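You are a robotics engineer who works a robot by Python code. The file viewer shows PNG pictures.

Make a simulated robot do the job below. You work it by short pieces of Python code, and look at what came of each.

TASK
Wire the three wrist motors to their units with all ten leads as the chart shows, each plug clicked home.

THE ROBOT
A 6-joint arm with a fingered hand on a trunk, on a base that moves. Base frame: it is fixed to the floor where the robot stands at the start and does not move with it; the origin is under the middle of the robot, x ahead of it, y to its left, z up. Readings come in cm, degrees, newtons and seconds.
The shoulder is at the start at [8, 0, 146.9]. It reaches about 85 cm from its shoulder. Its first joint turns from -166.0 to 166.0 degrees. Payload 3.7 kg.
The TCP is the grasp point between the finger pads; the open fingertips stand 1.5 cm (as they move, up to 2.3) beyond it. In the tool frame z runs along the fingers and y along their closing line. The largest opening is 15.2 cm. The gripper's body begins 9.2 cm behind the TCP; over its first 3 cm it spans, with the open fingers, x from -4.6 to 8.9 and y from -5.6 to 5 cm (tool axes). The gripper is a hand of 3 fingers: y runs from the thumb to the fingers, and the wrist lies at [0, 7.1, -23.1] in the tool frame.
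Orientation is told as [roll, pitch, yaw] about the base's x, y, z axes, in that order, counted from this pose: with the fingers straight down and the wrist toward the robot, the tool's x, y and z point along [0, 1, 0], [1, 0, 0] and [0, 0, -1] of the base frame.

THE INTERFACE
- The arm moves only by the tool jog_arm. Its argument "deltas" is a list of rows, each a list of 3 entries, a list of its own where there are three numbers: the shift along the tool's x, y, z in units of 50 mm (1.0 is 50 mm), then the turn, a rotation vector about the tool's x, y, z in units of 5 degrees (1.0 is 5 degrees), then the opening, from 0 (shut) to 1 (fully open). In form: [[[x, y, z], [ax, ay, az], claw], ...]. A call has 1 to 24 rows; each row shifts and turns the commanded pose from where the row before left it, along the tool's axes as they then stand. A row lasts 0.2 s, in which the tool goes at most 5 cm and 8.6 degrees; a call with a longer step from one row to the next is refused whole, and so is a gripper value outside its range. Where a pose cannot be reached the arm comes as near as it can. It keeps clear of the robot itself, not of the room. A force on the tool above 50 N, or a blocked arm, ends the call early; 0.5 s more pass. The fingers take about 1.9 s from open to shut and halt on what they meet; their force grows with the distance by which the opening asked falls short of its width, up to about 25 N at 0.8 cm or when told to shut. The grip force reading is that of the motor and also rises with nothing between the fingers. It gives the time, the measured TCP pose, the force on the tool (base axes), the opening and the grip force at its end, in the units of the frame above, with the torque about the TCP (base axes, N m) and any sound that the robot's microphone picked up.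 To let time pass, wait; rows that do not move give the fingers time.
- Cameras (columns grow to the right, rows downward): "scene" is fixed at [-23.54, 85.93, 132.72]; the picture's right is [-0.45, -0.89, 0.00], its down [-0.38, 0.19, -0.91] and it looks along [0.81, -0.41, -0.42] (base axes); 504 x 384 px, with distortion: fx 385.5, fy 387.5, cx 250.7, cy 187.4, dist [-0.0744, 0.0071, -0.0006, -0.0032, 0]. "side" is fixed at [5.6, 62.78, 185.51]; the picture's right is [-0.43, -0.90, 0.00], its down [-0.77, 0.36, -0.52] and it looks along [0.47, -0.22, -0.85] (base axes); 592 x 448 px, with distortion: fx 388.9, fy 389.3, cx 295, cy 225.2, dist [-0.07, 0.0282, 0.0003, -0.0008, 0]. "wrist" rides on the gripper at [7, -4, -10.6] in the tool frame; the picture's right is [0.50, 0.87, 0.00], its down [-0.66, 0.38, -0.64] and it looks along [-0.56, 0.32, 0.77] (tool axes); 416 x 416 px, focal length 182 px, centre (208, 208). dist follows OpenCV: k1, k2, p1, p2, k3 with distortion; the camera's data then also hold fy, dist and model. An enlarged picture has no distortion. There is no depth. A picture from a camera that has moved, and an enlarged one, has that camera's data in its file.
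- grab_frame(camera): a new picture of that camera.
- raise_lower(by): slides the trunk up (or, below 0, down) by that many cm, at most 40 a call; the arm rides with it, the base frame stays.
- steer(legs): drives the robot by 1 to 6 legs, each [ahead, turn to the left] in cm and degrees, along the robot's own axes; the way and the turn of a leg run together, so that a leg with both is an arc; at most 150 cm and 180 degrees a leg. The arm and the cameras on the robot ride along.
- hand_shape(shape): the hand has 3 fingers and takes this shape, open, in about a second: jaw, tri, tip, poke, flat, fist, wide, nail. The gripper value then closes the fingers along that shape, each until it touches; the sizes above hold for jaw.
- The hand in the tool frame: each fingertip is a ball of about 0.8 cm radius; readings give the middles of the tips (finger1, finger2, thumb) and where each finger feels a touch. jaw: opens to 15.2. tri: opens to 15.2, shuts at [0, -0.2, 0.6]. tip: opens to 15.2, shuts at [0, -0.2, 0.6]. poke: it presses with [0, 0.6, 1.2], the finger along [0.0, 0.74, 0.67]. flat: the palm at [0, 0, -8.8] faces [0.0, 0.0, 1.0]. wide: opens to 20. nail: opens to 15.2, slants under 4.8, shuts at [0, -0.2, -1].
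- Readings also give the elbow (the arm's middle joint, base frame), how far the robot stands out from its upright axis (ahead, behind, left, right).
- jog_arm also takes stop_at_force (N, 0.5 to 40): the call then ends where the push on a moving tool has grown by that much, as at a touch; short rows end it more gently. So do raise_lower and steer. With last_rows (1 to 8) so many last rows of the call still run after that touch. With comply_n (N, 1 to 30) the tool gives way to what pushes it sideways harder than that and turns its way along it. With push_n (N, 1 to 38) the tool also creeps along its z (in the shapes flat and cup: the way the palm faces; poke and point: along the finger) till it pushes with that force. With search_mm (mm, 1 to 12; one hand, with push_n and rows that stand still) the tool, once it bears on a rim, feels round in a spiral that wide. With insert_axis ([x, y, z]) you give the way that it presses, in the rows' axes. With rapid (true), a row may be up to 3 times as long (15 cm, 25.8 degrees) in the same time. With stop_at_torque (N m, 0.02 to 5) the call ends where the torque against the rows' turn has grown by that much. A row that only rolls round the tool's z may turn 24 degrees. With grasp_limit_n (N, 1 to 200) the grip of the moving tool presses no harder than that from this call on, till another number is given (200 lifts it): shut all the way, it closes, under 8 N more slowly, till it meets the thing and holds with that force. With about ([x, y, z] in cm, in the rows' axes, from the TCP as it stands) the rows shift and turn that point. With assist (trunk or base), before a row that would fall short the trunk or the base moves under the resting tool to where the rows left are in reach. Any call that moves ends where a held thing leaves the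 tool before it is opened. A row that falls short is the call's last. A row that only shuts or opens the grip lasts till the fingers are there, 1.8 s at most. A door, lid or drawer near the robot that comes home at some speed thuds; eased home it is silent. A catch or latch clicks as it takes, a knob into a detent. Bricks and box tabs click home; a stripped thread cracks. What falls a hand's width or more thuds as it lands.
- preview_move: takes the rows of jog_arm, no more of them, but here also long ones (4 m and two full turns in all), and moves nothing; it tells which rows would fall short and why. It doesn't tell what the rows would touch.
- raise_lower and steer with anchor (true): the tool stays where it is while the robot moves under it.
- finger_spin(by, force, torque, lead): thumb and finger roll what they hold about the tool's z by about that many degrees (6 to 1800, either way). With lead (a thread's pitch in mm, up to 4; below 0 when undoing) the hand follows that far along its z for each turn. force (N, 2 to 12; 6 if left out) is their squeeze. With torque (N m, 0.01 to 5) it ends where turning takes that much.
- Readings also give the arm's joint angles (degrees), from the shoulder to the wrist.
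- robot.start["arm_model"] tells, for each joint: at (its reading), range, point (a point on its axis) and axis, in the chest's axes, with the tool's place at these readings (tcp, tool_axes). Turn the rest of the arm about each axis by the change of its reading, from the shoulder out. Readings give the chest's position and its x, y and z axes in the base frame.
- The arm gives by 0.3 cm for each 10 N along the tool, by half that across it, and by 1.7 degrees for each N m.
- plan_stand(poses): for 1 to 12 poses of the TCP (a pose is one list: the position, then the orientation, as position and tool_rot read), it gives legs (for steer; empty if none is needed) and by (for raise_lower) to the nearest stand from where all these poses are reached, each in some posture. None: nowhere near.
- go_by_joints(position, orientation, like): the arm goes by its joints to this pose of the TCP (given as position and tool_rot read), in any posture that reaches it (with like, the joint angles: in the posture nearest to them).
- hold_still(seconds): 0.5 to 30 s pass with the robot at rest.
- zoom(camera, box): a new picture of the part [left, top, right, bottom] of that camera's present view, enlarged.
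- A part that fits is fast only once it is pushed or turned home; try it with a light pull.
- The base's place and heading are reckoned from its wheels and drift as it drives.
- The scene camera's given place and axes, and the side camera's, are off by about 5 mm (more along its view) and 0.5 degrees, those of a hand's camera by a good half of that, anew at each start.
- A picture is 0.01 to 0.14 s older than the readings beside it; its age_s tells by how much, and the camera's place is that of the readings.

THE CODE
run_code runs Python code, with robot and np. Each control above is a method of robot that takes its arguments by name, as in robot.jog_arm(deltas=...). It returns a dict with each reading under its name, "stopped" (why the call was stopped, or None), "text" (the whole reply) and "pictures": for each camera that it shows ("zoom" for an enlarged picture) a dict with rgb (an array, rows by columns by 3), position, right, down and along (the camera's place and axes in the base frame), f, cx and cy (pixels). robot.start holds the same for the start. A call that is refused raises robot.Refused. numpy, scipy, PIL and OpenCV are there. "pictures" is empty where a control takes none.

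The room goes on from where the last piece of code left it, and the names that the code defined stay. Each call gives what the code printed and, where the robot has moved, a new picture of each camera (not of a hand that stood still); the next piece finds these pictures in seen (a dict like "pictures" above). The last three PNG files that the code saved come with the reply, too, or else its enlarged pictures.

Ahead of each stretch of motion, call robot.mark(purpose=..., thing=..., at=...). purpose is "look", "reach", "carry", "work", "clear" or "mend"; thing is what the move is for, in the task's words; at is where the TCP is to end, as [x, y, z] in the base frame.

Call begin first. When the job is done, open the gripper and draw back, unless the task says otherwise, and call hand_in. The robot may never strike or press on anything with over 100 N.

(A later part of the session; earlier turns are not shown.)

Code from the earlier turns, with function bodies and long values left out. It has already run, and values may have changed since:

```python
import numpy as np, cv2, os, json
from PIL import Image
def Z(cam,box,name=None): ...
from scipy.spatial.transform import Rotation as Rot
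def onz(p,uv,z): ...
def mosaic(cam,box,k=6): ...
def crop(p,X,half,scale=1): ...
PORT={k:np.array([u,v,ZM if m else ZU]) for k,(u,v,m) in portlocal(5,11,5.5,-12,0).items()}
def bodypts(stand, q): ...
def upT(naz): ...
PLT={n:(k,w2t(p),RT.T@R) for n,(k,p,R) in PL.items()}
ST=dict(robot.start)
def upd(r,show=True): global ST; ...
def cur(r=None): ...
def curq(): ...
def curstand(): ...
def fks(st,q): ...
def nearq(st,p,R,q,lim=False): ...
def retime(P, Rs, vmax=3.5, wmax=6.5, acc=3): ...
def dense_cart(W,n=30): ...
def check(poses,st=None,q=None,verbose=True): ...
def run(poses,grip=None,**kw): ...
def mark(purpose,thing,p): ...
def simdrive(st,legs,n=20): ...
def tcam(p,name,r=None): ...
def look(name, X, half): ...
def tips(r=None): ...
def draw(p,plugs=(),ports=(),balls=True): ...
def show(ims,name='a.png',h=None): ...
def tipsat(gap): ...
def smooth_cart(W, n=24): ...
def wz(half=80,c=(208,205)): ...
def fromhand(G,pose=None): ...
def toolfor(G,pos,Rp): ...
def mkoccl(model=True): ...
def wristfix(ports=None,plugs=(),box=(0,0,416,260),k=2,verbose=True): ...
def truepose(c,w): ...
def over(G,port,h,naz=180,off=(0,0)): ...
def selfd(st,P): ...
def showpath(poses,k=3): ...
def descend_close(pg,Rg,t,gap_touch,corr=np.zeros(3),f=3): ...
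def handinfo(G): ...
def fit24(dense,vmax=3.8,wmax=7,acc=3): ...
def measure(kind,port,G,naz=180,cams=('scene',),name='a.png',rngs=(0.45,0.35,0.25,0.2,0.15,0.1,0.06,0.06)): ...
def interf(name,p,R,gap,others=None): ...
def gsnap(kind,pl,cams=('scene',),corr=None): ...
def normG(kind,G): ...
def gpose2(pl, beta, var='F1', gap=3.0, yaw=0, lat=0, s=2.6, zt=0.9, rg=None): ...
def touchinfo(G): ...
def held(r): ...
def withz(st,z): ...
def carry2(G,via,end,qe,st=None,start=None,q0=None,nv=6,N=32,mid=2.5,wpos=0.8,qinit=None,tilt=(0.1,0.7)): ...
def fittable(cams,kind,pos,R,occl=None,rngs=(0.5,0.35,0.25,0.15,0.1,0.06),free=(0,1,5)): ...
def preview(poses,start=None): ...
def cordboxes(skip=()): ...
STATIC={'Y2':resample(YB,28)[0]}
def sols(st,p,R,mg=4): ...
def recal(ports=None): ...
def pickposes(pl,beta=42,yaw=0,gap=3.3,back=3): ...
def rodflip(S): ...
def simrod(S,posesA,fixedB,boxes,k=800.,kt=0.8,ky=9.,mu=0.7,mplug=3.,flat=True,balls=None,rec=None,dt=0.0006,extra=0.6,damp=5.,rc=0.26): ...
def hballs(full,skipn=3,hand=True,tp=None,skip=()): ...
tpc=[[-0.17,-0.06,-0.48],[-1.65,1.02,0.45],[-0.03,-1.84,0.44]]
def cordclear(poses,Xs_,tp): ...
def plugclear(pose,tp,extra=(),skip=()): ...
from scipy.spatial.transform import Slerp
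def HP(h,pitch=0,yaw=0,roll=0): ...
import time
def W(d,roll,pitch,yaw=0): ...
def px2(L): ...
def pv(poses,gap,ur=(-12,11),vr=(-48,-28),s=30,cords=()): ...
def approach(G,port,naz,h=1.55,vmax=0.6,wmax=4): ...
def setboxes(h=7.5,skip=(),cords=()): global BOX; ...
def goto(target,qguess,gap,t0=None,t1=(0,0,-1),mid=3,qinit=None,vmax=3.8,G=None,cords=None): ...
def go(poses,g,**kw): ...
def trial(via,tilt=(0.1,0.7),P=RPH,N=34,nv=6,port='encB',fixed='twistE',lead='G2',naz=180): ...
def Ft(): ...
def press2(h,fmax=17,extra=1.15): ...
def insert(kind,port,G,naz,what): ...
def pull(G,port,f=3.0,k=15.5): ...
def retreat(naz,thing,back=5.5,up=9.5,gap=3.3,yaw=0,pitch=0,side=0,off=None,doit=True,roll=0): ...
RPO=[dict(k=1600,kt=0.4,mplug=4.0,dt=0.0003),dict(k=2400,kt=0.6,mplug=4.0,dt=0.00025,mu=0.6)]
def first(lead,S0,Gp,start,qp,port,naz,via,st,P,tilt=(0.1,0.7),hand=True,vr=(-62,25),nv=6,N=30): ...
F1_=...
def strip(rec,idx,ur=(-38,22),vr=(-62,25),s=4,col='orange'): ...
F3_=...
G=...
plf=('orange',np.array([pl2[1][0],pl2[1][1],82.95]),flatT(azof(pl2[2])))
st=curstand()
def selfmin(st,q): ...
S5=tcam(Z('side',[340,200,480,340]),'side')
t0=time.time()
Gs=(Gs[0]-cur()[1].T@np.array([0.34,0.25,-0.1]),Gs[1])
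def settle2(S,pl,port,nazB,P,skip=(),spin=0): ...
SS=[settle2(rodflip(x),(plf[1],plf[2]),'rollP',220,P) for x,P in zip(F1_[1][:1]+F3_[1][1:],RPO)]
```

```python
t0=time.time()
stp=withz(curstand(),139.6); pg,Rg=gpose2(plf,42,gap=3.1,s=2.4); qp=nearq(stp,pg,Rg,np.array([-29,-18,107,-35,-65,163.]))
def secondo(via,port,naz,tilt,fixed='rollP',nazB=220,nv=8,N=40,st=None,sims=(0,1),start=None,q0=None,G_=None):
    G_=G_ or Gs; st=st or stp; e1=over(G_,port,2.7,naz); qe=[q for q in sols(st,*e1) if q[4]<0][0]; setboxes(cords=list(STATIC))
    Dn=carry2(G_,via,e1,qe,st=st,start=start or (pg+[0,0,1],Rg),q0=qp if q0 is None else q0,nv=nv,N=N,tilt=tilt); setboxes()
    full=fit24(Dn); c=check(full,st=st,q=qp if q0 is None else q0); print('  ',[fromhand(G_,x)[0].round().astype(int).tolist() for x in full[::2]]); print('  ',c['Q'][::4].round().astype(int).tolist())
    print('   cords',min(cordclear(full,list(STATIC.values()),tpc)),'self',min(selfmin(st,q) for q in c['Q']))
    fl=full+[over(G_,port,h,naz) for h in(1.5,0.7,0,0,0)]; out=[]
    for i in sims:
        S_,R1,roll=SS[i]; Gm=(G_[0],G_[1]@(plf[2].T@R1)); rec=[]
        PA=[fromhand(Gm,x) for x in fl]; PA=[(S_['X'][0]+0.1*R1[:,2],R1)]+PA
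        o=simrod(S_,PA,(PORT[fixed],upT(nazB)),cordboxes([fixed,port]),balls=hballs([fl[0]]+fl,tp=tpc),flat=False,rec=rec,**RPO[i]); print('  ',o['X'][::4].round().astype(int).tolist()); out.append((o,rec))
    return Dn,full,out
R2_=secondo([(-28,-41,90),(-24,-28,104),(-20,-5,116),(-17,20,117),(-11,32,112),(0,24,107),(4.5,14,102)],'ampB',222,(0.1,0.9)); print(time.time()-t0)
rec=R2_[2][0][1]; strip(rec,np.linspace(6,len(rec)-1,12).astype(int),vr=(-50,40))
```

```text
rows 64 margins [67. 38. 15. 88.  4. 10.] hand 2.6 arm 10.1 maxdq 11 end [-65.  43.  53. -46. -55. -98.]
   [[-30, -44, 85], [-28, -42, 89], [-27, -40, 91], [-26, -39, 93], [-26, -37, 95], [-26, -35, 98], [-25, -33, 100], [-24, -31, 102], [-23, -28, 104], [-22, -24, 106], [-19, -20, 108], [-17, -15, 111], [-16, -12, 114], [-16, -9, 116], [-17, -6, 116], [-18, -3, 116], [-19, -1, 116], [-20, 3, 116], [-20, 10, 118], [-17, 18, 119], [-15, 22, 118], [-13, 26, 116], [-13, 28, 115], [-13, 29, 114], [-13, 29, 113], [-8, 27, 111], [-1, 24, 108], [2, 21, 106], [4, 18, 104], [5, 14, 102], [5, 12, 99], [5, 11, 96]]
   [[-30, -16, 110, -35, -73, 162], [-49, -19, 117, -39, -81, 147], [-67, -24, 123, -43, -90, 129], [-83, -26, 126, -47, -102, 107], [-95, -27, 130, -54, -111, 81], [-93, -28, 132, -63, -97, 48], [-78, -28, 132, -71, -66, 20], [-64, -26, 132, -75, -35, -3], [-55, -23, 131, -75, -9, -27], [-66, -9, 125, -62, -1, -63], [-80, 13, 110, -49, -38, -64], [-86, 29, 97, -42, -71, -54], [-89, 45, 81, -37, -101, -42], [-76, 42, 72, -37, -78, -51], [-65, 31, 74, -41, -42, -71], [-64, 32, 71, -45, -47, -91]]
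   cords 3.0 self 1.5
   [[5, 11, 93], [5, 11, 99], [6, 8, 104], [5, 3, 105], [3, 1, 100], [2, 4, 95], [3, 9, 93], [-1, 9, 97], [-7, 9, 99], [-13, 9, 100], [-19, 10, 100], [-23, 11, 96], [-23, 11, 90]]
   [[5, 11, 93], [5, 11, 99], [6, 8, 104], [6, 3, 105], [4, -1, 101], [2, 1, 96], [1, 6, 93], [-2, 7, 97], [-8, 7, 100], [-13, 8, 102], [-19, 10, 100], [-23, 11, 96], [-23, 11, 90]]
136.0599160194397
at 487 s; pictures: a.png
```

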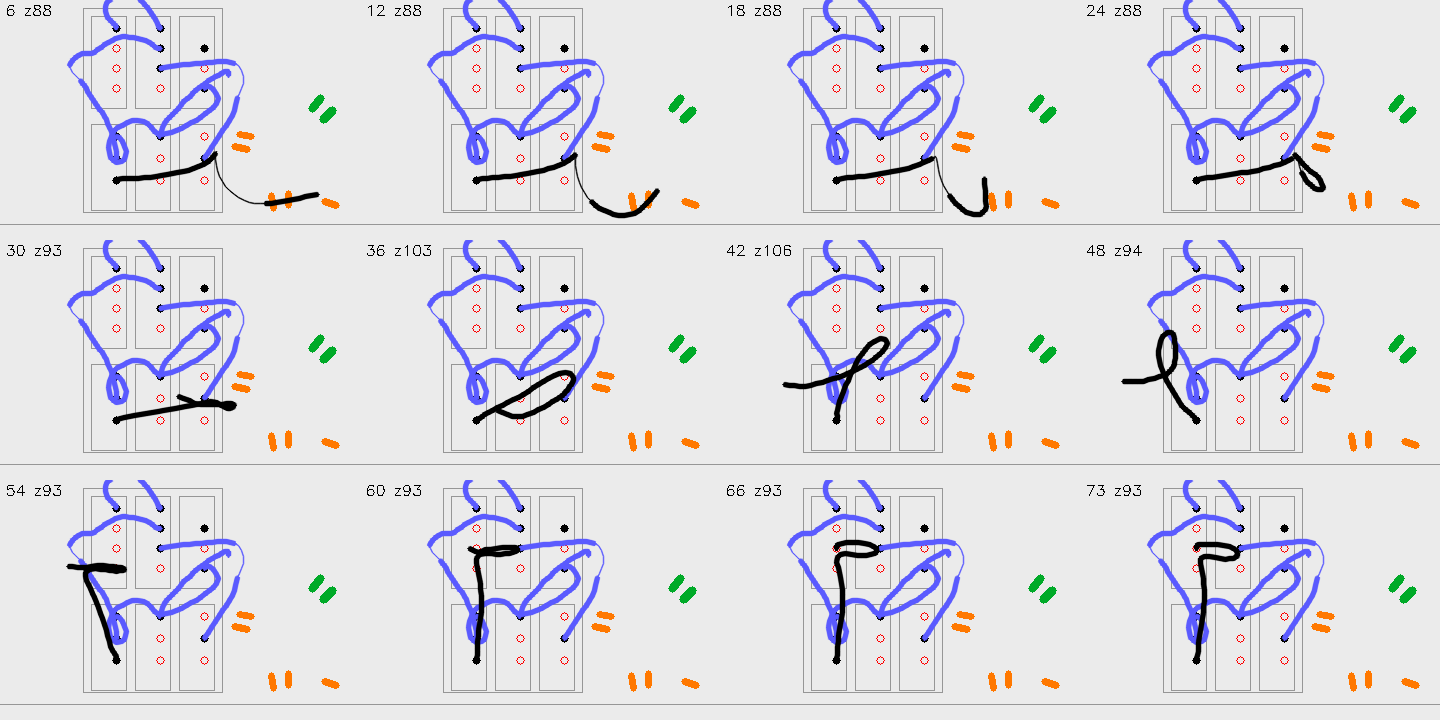

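```python
st=curstand()
for legs_ in([[11,-14]],[[6,-25],[6,22]],[[6,-35],[7,30]],[[5,-45],[7,35]],[[4,-55],[7,45]]):
    s=simdrive(st,legs_)[-1]; h=np.radians(s[2]); print(legs_,np.round(s[:3],1),'shoulder',round(s[0]+8*np.cos(h),1),round(s[1]+8*np.sin(h),1),'leg dist',round(np.hypot(s[0]+30.6,s[1]+56.8),1))
    for z in(139.6,143.6):
        o_=''
        for b,yw in((40,0),(40,-6)):
            q=[nearq(withz(s,z),*P_,np.array([-40,-5,80,-45,-65,-165.])) for P_ in pickposes(plf,beta=b,yaw=yw)[::2]]; o_+=' | %s %d s%.0f'%(q[0].round().astype(int).tolist(),q[1][5],selfmin(withz(s,z),q[0]))
        for P_ in(over(Gs,'ampB',0,235),toolfor(Gs,np.array([-8,30,110.]),upT(250))):
            q=nearq(withz(s,z),*P_,np.array([-70,40,60,-45,-55,-95.])); o_+=' | %s'%(None if q is None else (q.round().astype(int).tolist(),selfmin(withz(s,z),q)),)
        print('  ',z,o_)
```

```text
[[11, -14]] [-47.4 -30.4 -37.7] shoulder -41.1 -35.3 leg dist 31.3
   139.6  | [-81, -26, 111, -42, -88, -165] -167 s6 | [-77, -23, 110, -42, -90, -164] -166 s5 | ([-88, 38, 57, -44, -51, -100], 7.5) | ([-106, 63, 42, -42, -60, -106], 4.2)
   143.6  | [-81, -24, 101, -43, -82, -159] -162 s6 | [-77, -22, 99, -43, -84, -159] -161 s5 | ([-88, 39, 45, -51, -44, -90], 7.5) | ([-106, 62, 35, -45, -55, -100], 4.2)
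[[6, -25], [6, 22]] [-47.3 -31.9 -26.7] shoulder -40.2 -35.5 leg dist 30.0
   139.6  | [-73, -26, 111, -42, -90, -162] -164 s4 | [-69, -24, 110, -42, -92, -162] -164 s4 | ([-78, 37, 59, -45, -52, -100], 7.5) | ([-96, 63, 42, -42, -61, -105], 6.6)
   143.6  | [-73, -25, 101, -42, -84, -157] -159 s4 | [-69, -22, 100, -42, -85, -156] -158 s4 | ([-78, 38, 48, -51, -46, -90], 7.5) | ([-96, 62, 36, -45, -56, -99], 6.6)
[[6, -35], [7, 30]] [-47.4 -33.4 -28.7] shoulder -40.4 -37.3 leg dist 28.8
   139.6  | [-79, -24, 110, -42, -93, -160] -162 s6 | [-75, -22, 109, -42, -95, -159] -162 s5 | ([-81, 41, 51, -47, -51, -96], 7.5) | ([-98, 72, 22, -47, -54, -96], 6.2)
   143.6  | [-79, -22, 100, -42, -87, -154] -157 s6 | [-75, -20, 99, -41, -89, -154] -156 s5 | ([-81, 43, 38, -56, -44, -84], 7.5) | None
[[5, -45], [7, 35]] [-49.1 -33.7 -33.7] shoulder -42.5 -38.1 leg dist 29.6
   139.6  | [-80, -21, 108, -42, -92, -164] -166 s6 | [-77, -19, 106, -42, -94, -162] -165 s6 | ([-85, 47, 39, -51, -46, -91], 7.5) | None
   143.6  | [-80, -19, 98, -42, -86, -158] -160 s6 | [-77, -17, 96, -42, -88, -157] -159 s6 | None | None
[[4, -55], [7, 45]] [-50.6 -33.4 -33.7] shoulder -44.0 -37.9 leg dist 30.8
   139.6  | [-76, -19, 107, -42, -89, -167] -169 s6 | [-73, -17, 105, -42, -92, -165] -167 s6 | ([-83, 50, 32, -53, -42, -88], 7.5) | None
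   143.6  | [-76, -18, 97, -43, -83, -161] -163 s6 | [-73, -15, 95, -42, -86, -159] -162 s6 | None | None
at 487 s; pictures: none, as the robot has not moved
```

```python
r=retreat(205,'let go of the orange plug at the ROLL motor POWER port',back=6.5,up=12,yaw=8,pitch=8)
legs=[[6,-25],[6,22]]; st=curstand(); q=curq(); ps=[fks(s,q) for s in simdrive(st,legs,5)]; showpath(ps,1)
STATIC['O3']=SS[1][0]['X'][::-1][4:]
print(cordclear(ps,list(STATIC.values()),tipsat(3.3)))
SD3=tcam(mosaic('side',[265,140,440,290],k=3),'side'); SC3=tcam(mosaic('scene',[245,110,400,220],k=3),'scene'); show([SD3['rgb'],SC3['rgb']],h=600)
```

```text
rows 7 margins [ 57.  72.  22. 100.  18.  70.] hand 3.7 arm 16.9 maxdq 5 end [-107.    6.  125.  -64.  -96. -102.]
   self 4.3 plugs 0.5
   preview: every row is in reach
t=489.1 tcp [-29.58   7.39 103.78] F [ 0.4  0.4 -0.8] gap 3.24 ff 0.0 q [-107    6  125  -64  -96 -101] zc 139.67 | joints allow a turn about the tool's z of: [30.0, -70.0]
   left [-0.12 -0.01 -0.12] 0.28
   [[-26, 4, 104], [-22, 1, 104], [-19, -3, 104], [-16, -7, 104], [-14, -11, 104], [-14, -9, 104], [-15, -7, 104], [-16, -5, 104], [-17, -3, 104], [-18, -1, 104]]
[4.4, 3.7, 4.0, 5.3, 2.5, 3.6, 4.9, 5.3, 4.4, 3.6]
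at 489 s; pictures: scene, wrist, side, a.png
```

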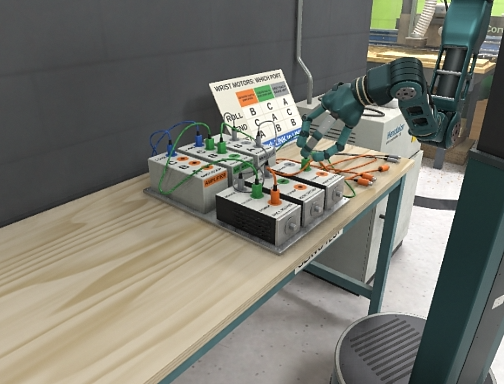

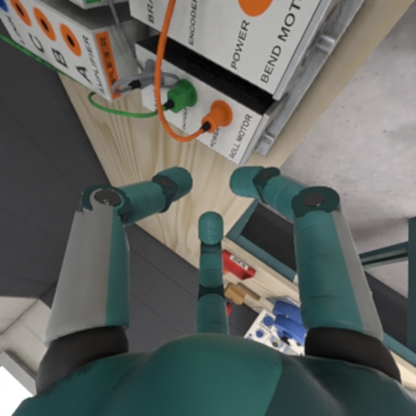

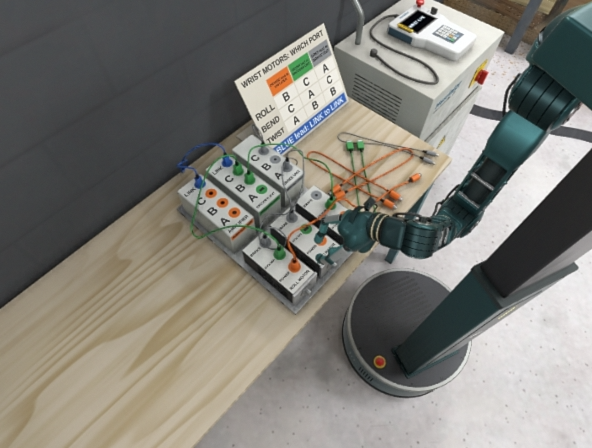

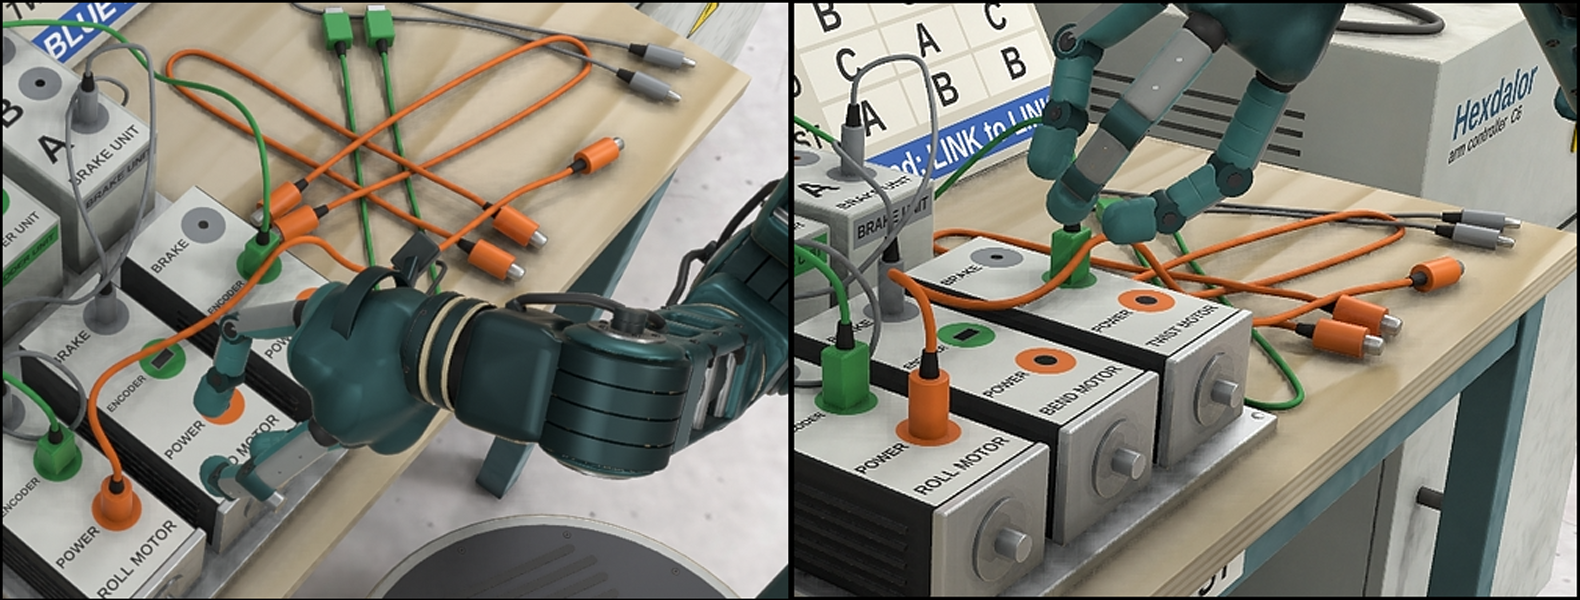

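```python
mark('reach','second plug of the orange ROLL lead',pg)
r=upd(robot.steer(legs=legs)); print(np.round(curstand(),1))
wc=recal()
Image.fromarray(draw(wc,[],list(PORT),False)).save('a.png')
```

```text
t=492.3 tcp [-18.41  -1.18 103.91] F [ 0.7  0.2 -0.2] gap 3.24 ff 0.1 q [-107    6  124  -65  -96 -101] zc 139.62 | 
[-47.2 -31.9 -26.8 139.4]
cam fix [ 0.26 -0.13 -0.24  0.89 -0.21 -0.05] res 0.007 n 190
   shift [ 0.3  -0.03 -0.05]
cam fix [-0.05 -0.06 -0.21  0.76 -0.29  0.02] res 0.008 n 249
   left [-0.02  0.03 -0.05] [-47.  -31.9 -26.9 139.4]
at 492 s; pictures: scene, wrist, side, a.png
```

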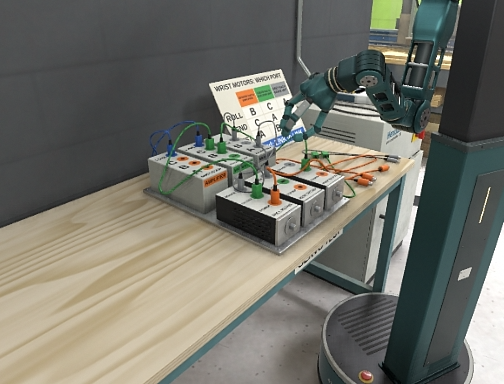

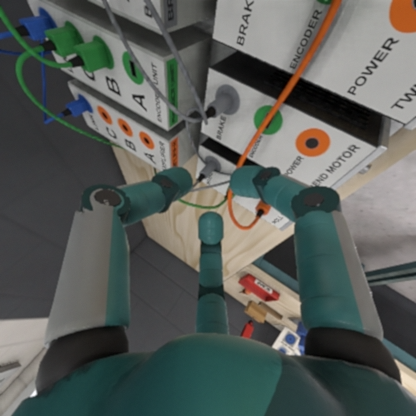

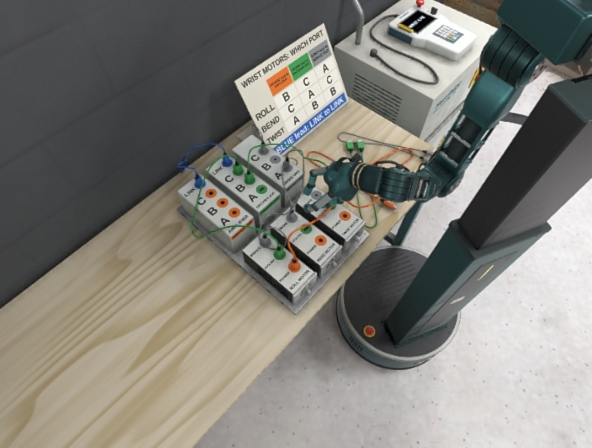

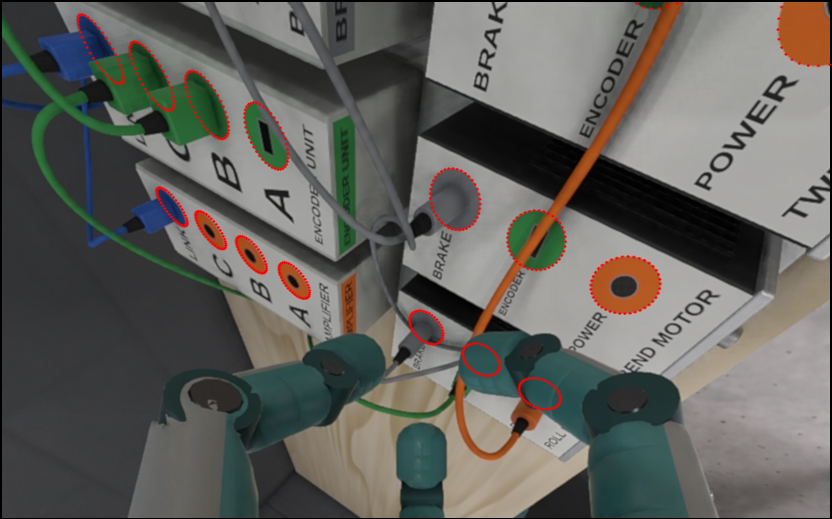

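```python
t0=time.time(); O3c=STATIC.pop('O3')
stp=curstand(); pg,Rg=gpose2(plf,40,gap=3.1,s=2.4,yaw=-3); qp=nearq(stp,pg,Rg,np.array([-73,-26,111,-42,-90,-162.])); print(qp.round())
R2_=secondo([(-28,-41,90),(-24,-28,103),(-20,-5,113),(-15,18,114),(-8,29,110),(1,22,105),(4.5,14,101)],'ampB',235,(0.1,0.7),nv=7,N=36); print(time.time()-t0)
rec=R2_[2][0][1]; strip(rec,np.linspace(6,len(rec)-1,12).astype(int),vr=(-50,40))
```

```text
[ -72.  -26.  111.  -42.  -91. -162.]
  rows 29 margins [50. 38.  5. 81.  5.  5.] hand 3.3 arm 11.3 maxdq 12 end [ -78.   36.   66.  -42.  -57. -106.]
   [[-29, -43, 85], [-28, -40, 92], [-25, -35, 97], [-22, -28, 101], [-21, -21, 106], [-21, -15, 109], [-20, -8, 111], [-19, 1, 114], [-17, 10, 116], [-15, 18, 116], [-12, 25, 112], [-4, 25, 108], [2, 20, 104], [5, 13, 100], [5, 11, 96]]
   [[-75, -25, 114, -44, -97, -164], [-105, -24, 141, -58, -110, -166], [-114, 0, 141, -82, -110, -166], [-110, 17, 142, -72, -109, -153], [-105, 27, 126, -52, -90, -132], [-100, 39, 87, -46, -62, -115], [-86, 50, 58, -43, -61, -111], [-78, 36, 66, -42, -57, -106]]
   cords 2.6 self 2.7
   [[5, 11, 93], [5, 11, 99], [2, 15, 102], [-2, 20, 99], [-4, 23, 95], [-5, 26, 90], [-7, 28, 86], [-11, 26, 89], [-13, 23, 94], [-16, 19, 97], [-20, 15, 99], [-23, 11, 96], [-23, 11, 90]]
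   [[5, 11, 93], [5, 11, 99], [2, 14, 103], [-1, 19, 103], [-4, 24, 102], [-6, 29, 99], [-8, 33, 96], [-12, 29, 97], [-14, 24, 100], [-17, 19, 101], [-21, 15, 100], [-23, 11, 96], [-23, 11, 90]]
100.02418994903564
at 492 s; pictures: a.png
```

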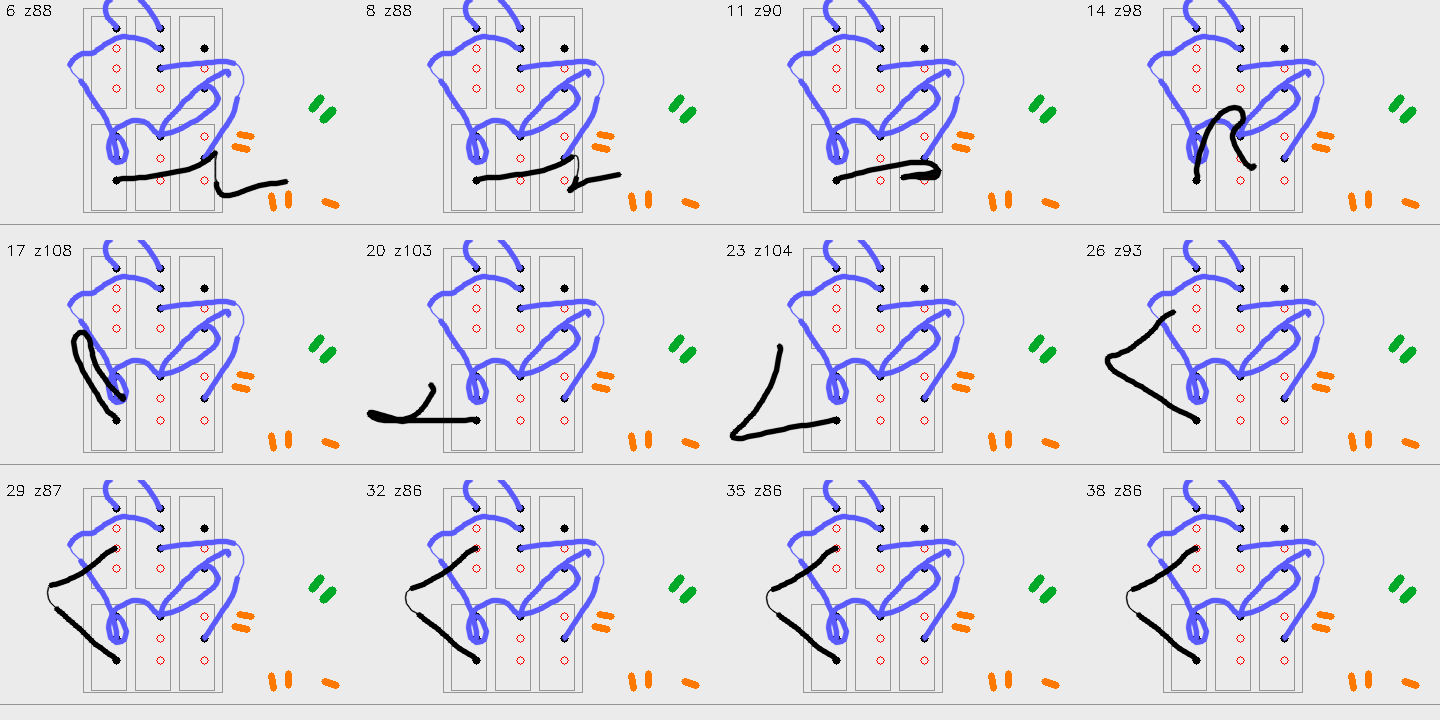

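```python
STATIC['O3']=O3c
hov=(pg-1.0*plf[2][:,2]+[0,0,2.8],Rg)
poses,c=goto(hov,qp,3.1,t0=(-0.3,-0.9,0.1),t1=(-0.1,-0.5,-0.85),mid=4,vmax=4.0); STATIC.pop('O3')
print(c['Q'][::3].round().astype(int).tolist())
if c['m']>2 and preview(poses):
    r=go(poses,3.1/15.2)
    c,wc=wristfix(ports=[],plugs=[PLT[k] for k in('O3b','Y3a','Y3b')],box=(100,90,320,330),k=3)
    pt_,Rt_=truepose(c,wc); corr=pt_-cur()[0]; print(corr.round(2))
    Image.fromarray(draw(wc,[PLT[k] for k in('O3b','Y3a','Y3b')],[],False)).save('a.png')
```

```text
rows 15 margins [56. 41.  6. 99.  4.  8.] hand 5.4 arm 13.2 maxdq 6 end [ -74.  -25.  117.  -42.  -97. -164.]
   [[-19, -2, 104], [-22, -12, 102], [-24, -22, 98], [-25, -30, 94], [-28, -39, 90]]
   finger clearance 3.99 self 4.2
[[-108, 5, 127, -65, -98, -103], [-107, -4, 140, -62, -107, -120], [-102, -12, 141, -57, -110, -135], [-93, -19, 135, -52, -111, -147], [-80, -24, 123, -46, -105, -160]]
   preview: every row is in reach
t=495.8 tcp [-28.6  -41.12  86.81] F [ 0.2 -0.3 -0.6] gap 3.17 ff 0.0 q [ -74  -25  117  -42  -97 -165] zc 139.62 | joints allow a turn about the tool's z of: [40.0, 0.0]
   left [0.12 0.   0.06] 0.18
cam fix [-0.38  0.15  0.02 -0.78  0.09  0.6 ] res 0.007 n 93
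[-0.36 -0.07  0.08]
at 496 s; pictures: scene, wrist, side, a.png
```

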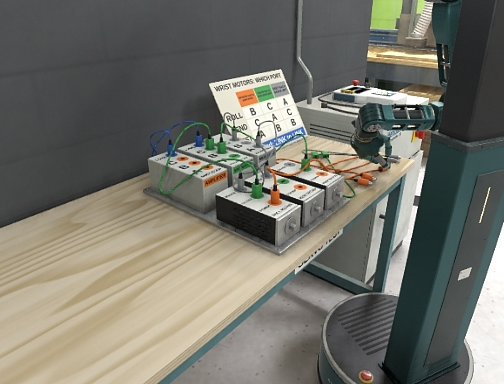

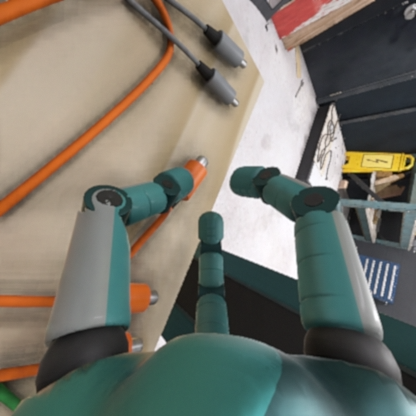

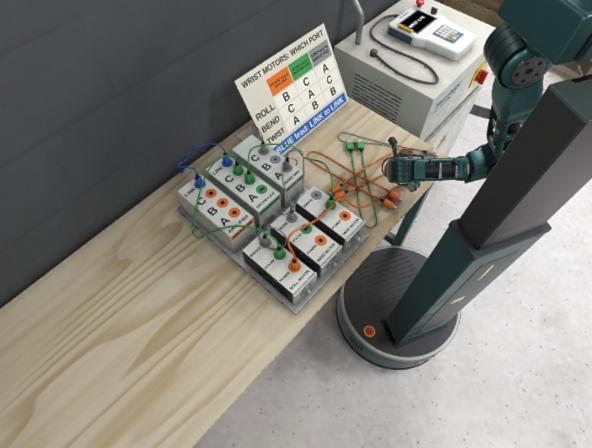

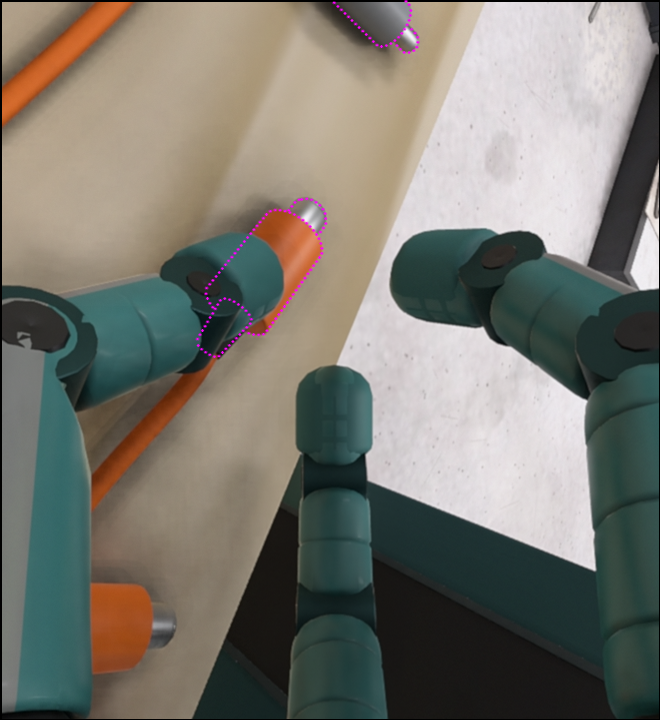

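```python
c,wc=wristfix(ports=[],plugs=[PLT[k] for k in('O3b','Y3a','Y3b','O1b')],box=(110,20,290,330),k=3)
pt_,Rt_=truepose(c,wc); corr=pt_-cur()[0]; print(corr.round(2))
pl2,e_=fittable([wc],'orange',PLT['O3b'][1],PLT['O3b'][2],occl=mkoccl(),rngs=(0.3,0.2,0.12,0.08,0.05),free=(0,1)); print((pl2[1]-PLT['O3b'][1]).round(2))
corr=np.r_[(corr-(pl2[1]-PLT['O3b'][1]))[:2],0]
pg,Rg=gpose2(plf,40,gap=3.1,s=2.45,yaw=-2); print(interf('O3b',pg,Rg,3.1))
r=descend_close(pg,Rg,plf[2][:,2],3.0,corr=corr); print((tips()+corr).round(2))
w=wz(75); show([w['rgb'],crop(look('scene',pg,6),pg,110,2)['rgb']],h=450)
```

```text
cam fix [-0.51  0.14  0.1  -0.72 -0.44  0.61] res 0.010 n 287
[-0.4  -0.07  0.08]
[ 0. -0.  0.]
{'O3b': [0.17, 0.79]}
t=498.3 tcp [-28.25 -42.01  83.89] F [-0.4 -0.1  1.8] gap 3.07 ff 0.0 q [ -71  -25  111  -42  -90 -163] zc 139.79 | touch: [-, -, [-0.45, -2.48, 1.54]] ; joints allow a turn about the tool's z of: [50.0, 0.0] ; stopped in row 10: the force on the tool changed by as much as was asked; the commanded pose now lies on the row's line, as far along as the tool got
   left [-0.07  0.05 -0.25] 0.41
   below plan [ 0.07 -0.05 -0.18]
[[-29.2  -43.98  85.38]
 [-30.47 -41.16  82.58]
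 [-26.74 -42.37  82.65]]
at 498 s; pictures: scene, wrist, side, a.png
```

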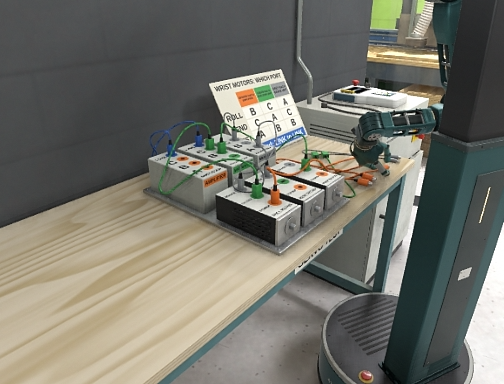

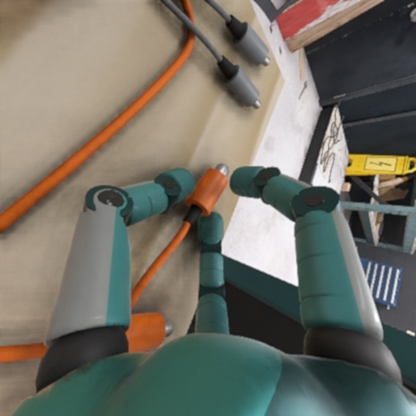

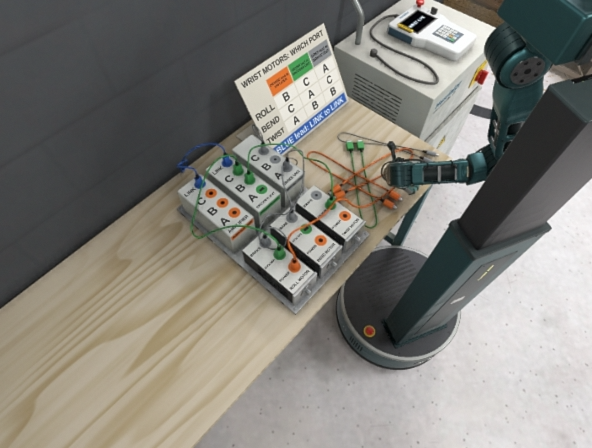

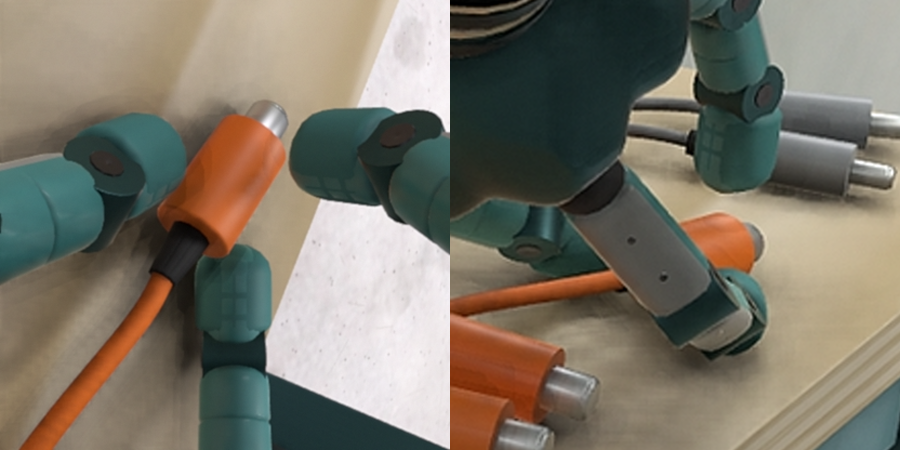

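```python
def close_orange(pl,corr,fw=0.15):
    p,R=cur(); p=p+fw*pl[2][:,2]
    r=run([(p+[0,0,-0.05],R),(p+[0,0,-0.18],R),(p+[0,0,-0.3],R),(p+[0,0,-0.3],R),(p+[0,0,-0.3],R)],grip=np.array([2.8,2.4,1.3,1.3,1.3])/15.2,grasp_limit_n=20); print(r['fingertips'],r.get('touch')); return r
def lift_orange(corr,d=(0,0),thing='',at=None):
    p,R=cur(); mark('carry',thing,at)
    r=run([(p+[d[0]*z,d[1]*z,z],R) for z in(0.6,1.5,2.8,3.8)]); print(r['fingertips'])
    a0,Ra=fromhand(Gs); G,V=gsnap('orange',('orange',a0+corr,Ra),corr=corr); G=normG('orange',(G[0]-cur()[1].T@corr,G[1])); handinfo(G); touchinfo(G); return G
r=close_orange(plf,corr,fw=0.1)
if r['finger_force']>12 and 2.3<r['finger_gap']<2.9:
    PLT.pop('O3b',None); G=lift_orange(corr,(0.1,0.05),'second plug of the orange ROLL lead to amplifier port B',over(Gs,'ampB',2.7,235)[0])
```

```text
t=499.4 tcp [-28.23 -41.98  83.93] F [-0.1  1.2  6.3] gap 2.57 ff 19.9 q [ -71  -25  110  -42  -90 -163] zc 139.8 | mean force: [0.2, 0.74, 6.38] ; touch: [[0.58, 0.35, 1.02], [-1.18, 0.41, 0.39], [-0.17, -1.27, 0.46]] ; joints allow a turn about the tool's z of: [50.0, 0.0]
   left [-0.04 -0.13 -0.34] 0.42
[[0.94, 0.54, 0.07], [-1.47, 0.82, 0.4], [0.01, -1.82, 0.46]] [[0.58, 0.35, 1.02], [-1.18, 0.41, 0.39], [-0.17, -1.27, 0.46]]
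t=500.8 tcp [-27.87 -41.94  87.48] F [-0.4 -0.1 -1.7] gap 2.35 ff 13.6 q [ -70  -26  119  -42  -95 -168] zc 139.79 | touch: [[0.31, 0.24, 0.76], [-1.25, 0.37, 0.42], [-0.31, -1.29, 0.57]] ; joints allow a turn about the tool's z of: [50.0, 0.0]
   left [0.02 0.15 0.25] 0.42
[[0.68, 0.46, 0.11], [-1.47, 0.82, 0.4], [0.01, -1.82, 0.46]]
  fit moved [0.33 0.12 0.26] [ 2.3  4.7 66.9] res 0.008
  tips in plug frame [[1.33, 0.16, -2.09], [-0.71, 0.73, -2.69], [0.49, -2.04, -2.53]] beta 28
  tips in plug frame [[0.06, 1.32, -1.93], [-1.34, -0.27, -2.52], [1.68, -0.4, -2.37]] beta 28
  touches in plug frame [[0.04, 0.63, -1.56], [-0.84, -0.32, -2.5], [1.06, -0.45, -2.3]]
at 501 s; pictures: scene, wrist, side, a.png
```

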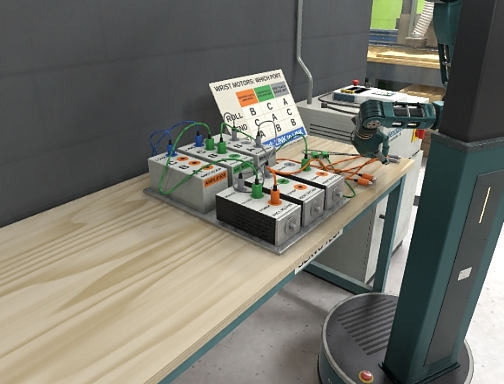

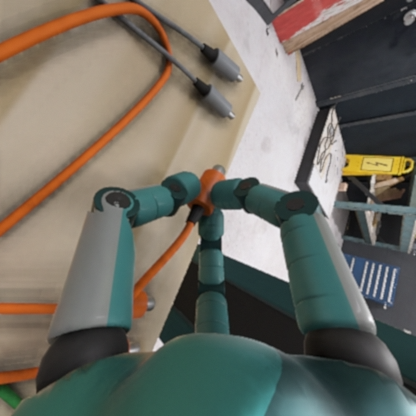

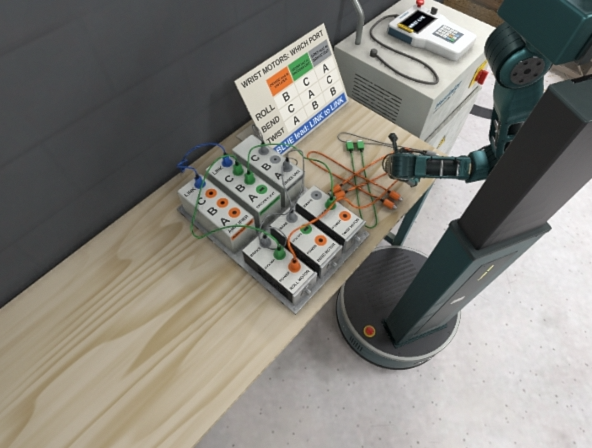

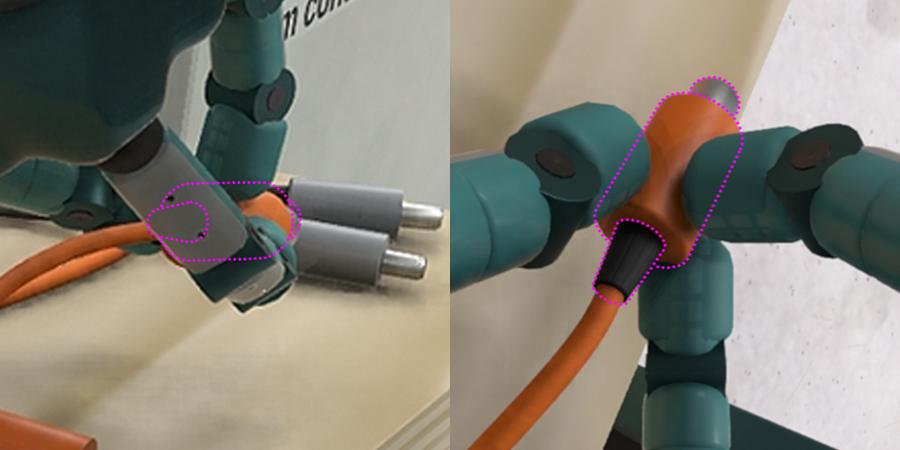

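```python
t0=time.time(); naz=235
R2_=secondo([(-27,-39,93),(-24,-28,103),(-20,-5,113),(-15,18,114),(-8,28,110),(1,22,105),(4.5,14,101)],'ampB',naz,(0.1,0.7),nv=7,N=36,st=curstand(),start=cur(),q0=curq(),G_=G,sims=(0,)); print(time.time()-t0)
Dn,full=R2_[:2]; preview(full); print(plugclear(over(G,'ampB',0,naz),np.array(ST['fingertips'])),cordclear(full[-8:]+[over(G,'ampB',0,naz)],list(STATIC.values()),np.array(ST['fingertips'])))
```

```text
rows 28 margins [50. 39.  5. 84.  5.  4.] hand 2.8 arm 11.4 maxdq 11 end [ -76.   36.   68.  -33.  -56. -110.]
   [[-28, -43, 88], [-27, -40, 92], [-25, -34, 97], [-22, -28, 102], [-21, -21, 106], [-20, -13, 110], [-20, -4, 112], [-18, 5, 115], [-16, 14, 115], [-14, 22, 114], [-8, 26, 110], [-1, 22, 106], [4, 16, 102], [5, 11, 97]]
   [[-75, -25, 120, -44, -98, -168], [-108, -23, 140, -59, -110, -167], [-114, 1, 142, -80, -110, -168], [-108, 22, 139, -61, -107, -159], [-105, 32, 116, -46, -84, -143], [-97, 43, 76, -42, -57, -126], [-82, 46, 62, -37, -59, -119]]
   cords 2.2 self 2.7
   [[5, 11, 93], [5, 11, 99], [2, 15, 102], [-2, 20, 99], [-4, 23, 95], [-5, 26, 90], [-7, 28, 86], [-11, 26, 89], [-13, 23, 94], [-16, 19, 97], [-20, 15, 99], [-23, 11, 96], [-23, 11, 90]]
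72.34116697311401
   preview: every row is in reach
2.7 [15.0, 13.4, 11.8, 10.8, 8.5, 6.1, 4.0, 2.2, 0.1]
at 501 s; pictures: scene, wrist, side
```

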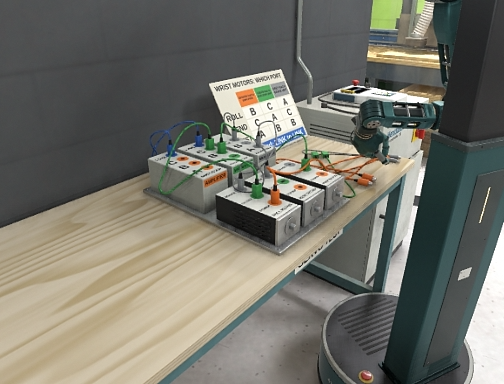

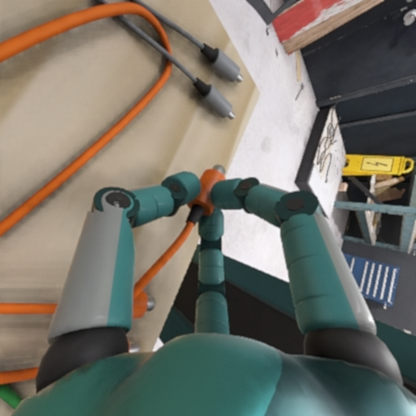

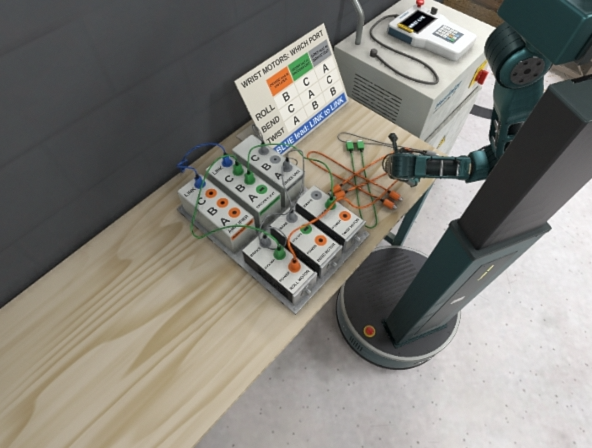

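```python
for nz in(205,215,225,235): print(nz,[q.round().tolist() for q in sols(curstand(),*over(G,'ampB',-0.3,nz))][:1],plugclear(over(G,'ampB',0,nz),np.array(ST['fingertips'])),cordclear([over(G,'ampB',0,nz)],list(STATIC.values()),np.array(ST['fingertips'])))
Pv=np.array([fromhand(G,(a_,b_.as_matrix()))[0] for a_,b_ in zip(Dn[0],Dn[1])]); i=int(Pv[:,1].argmax()); print(i,Pv[i].round())
f1=retime(Dn[0][:i+1],Dn[1][:i+1],vmax=4.0,wmax=7.5,acc=2.5); print(len(f1))
if preview(f1): r=go(f1,1.1/15.2)
SD3=tcam(mosaic('side',[170,120,380,290],k=2),'side'); SC3=tcam(mosaic('scene',[130,70,360,230],k=2),'scene'); show([SD3['rgb'],SC3['rgb']],h=600)
```

```text
205 [[-83.0, 47.0, 39.0, -56.0, -71.0, -67.0]] 4.7 [3.7]
215 [[-81.0, 41.0, 51.0, -52.0, -65.0, -80.0]] 3.5 [1.8]
225 [[-79.0, 38.0, 58.0, -45.0, -58.0, -93.0]] 2.8 [0.2]
235 [[-76.0, 36.0, 62.0, -35.0, -51.0, -106.0]] 2.7 [0.1]
85 [ -9.  26. 110.]
23
   preview: every row is in reach
t=505.9 tcp [-10.26  25.38 112.22] F [-0.2 -0.2 -0.8] gap 2.4 ff 14.1 q [ -99   43   77  -43  -57 -127] zc 139.79 | touch: [[0.16, 0.23, 0.6], [-1.16, 0.43, 0.45], [-0.25, -1.27, 0.5]] ; joints allow a turn about the tool's z of: [310.0, -30.0]
   left [ 0.33 -0.34  0.21] 0.31
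at 506 s; pictures: scene, wrist, side, a.png
```

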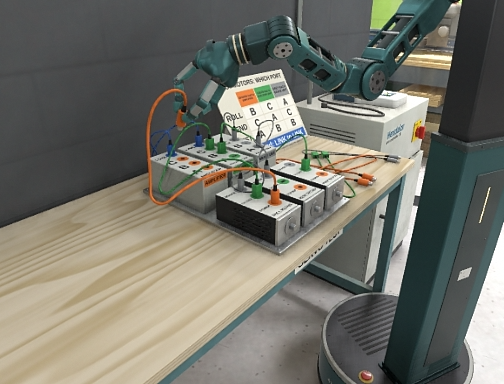

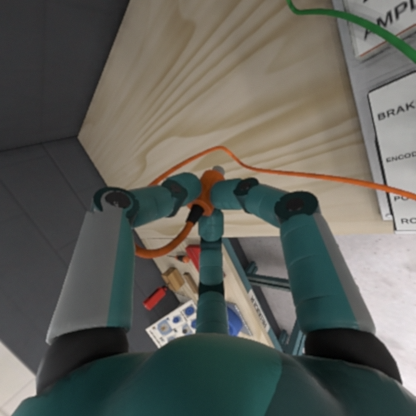

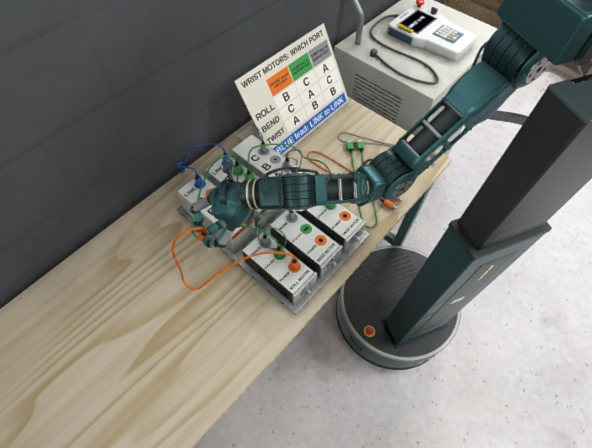

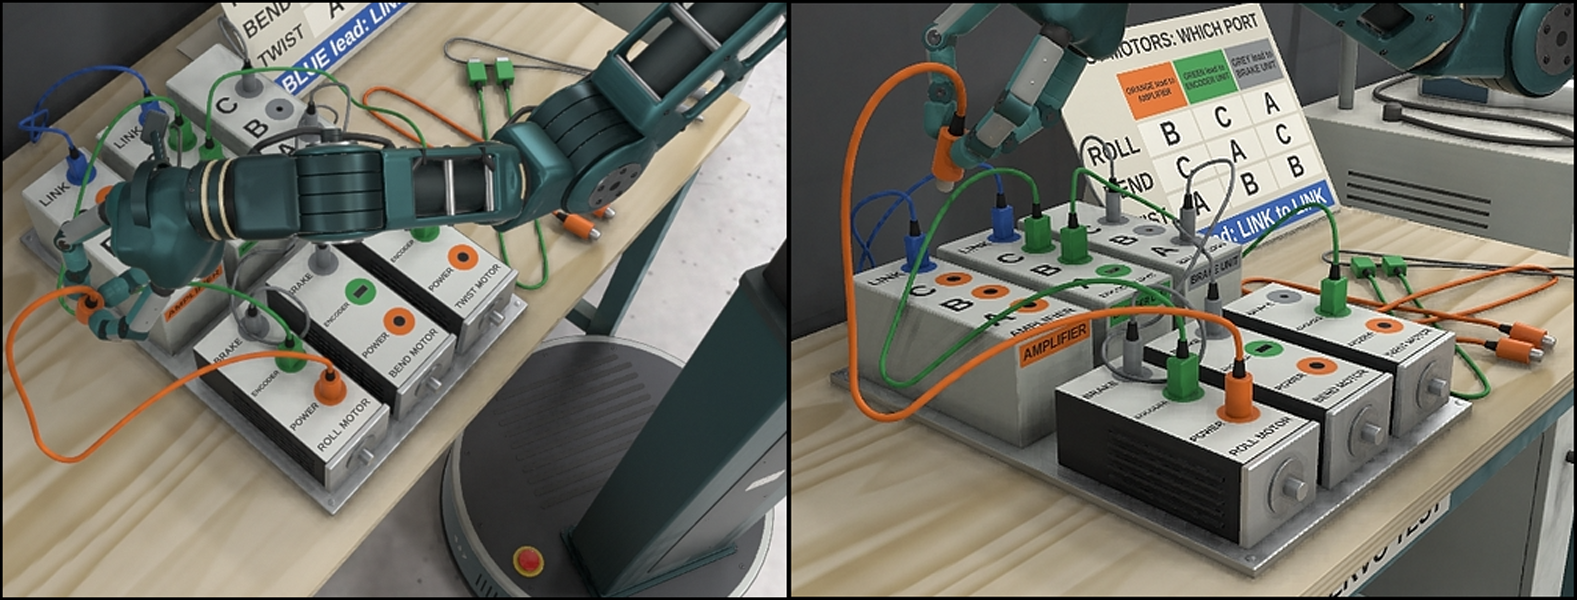

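```python
naz=213; end=over(G,'ampB',2.7,naz); a0,Ra=fromhand(G)
sl=Slerp([0,1],Rot.from_matrix(np.array([Ra,upT(naz)])))
D=smooth_cart([cur()]+[toolfor(G,np.array(P_,float),sl(f).as_matrix()) for P_,f in(((-1.5,22,106),0.45),((4,14.5,101.5),0.88))]+[end])
f2=retime(*D,vmax=3.2,wmax=7,acc=2.5); c=check(f2); print(cordclear(f2,list(STATIC.values()),tpc))
if c['m']>2 and preview(f2):
    r=run(f2)
    if held(r): G,V=measure('orange','ampB',G,naz); G=normG('orange',G); handinfo(G); touchinfo(G)
```

```text
rows 11 margins [ 66.  77.  55. 113.  42.  48.] hand 3.4 arm 13.3 maxdq 6 end [-82.  42.  57. -51. -71. -84.]
[15.3, 14.4, 13.2, 12.0, 11.1, 10.4, 9.8, 7.9, 6.2, 4.8, 3.8]
   preview: every row is in reach
t=509.2 tcp [ 4.58 10.4  97.93] F [ 0.4 -0.6 -1.2] gap 2.48 ff 18.8 q [-82  42  56 -50 -71 -83] zc 139.79 | touch: [[0.2, 0.42, 0.79], [-1.24, 0.41, 0.38], [-0.24, -1.25, 0.49]] ; joints allow a turn about the tool's z of: [60.0, -70.0]
   left [-0.06  0.15  0.06] 0.34
cam fix [ 0.01 -0.19 -0.22  1.1  -0.12 -0.1 ] res 0.005 n 239
  fit moved [-0.16 -0.14  0.12] [  0.7  -1.  -70.6] res 0.007
  true-reading [ 0.05 -0.06 -0.01] plug-port [0.14 0.07 2.54] tilt/yaw [ 2.4 -1.  70.6]
  tips in plug frame [[0.04, 1.47, -2.07], [-1.25, -0.07, -2.58], [1.58, -0.21, -2.5]] beta 28
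  touches in plug frame [[-0.13, 0.77, -1.66], [-0.84, -0.14, -2.6], [1.1, -0.17, -2.48]]
at 509 s; pictures: scene, wrist, side, a.png
```

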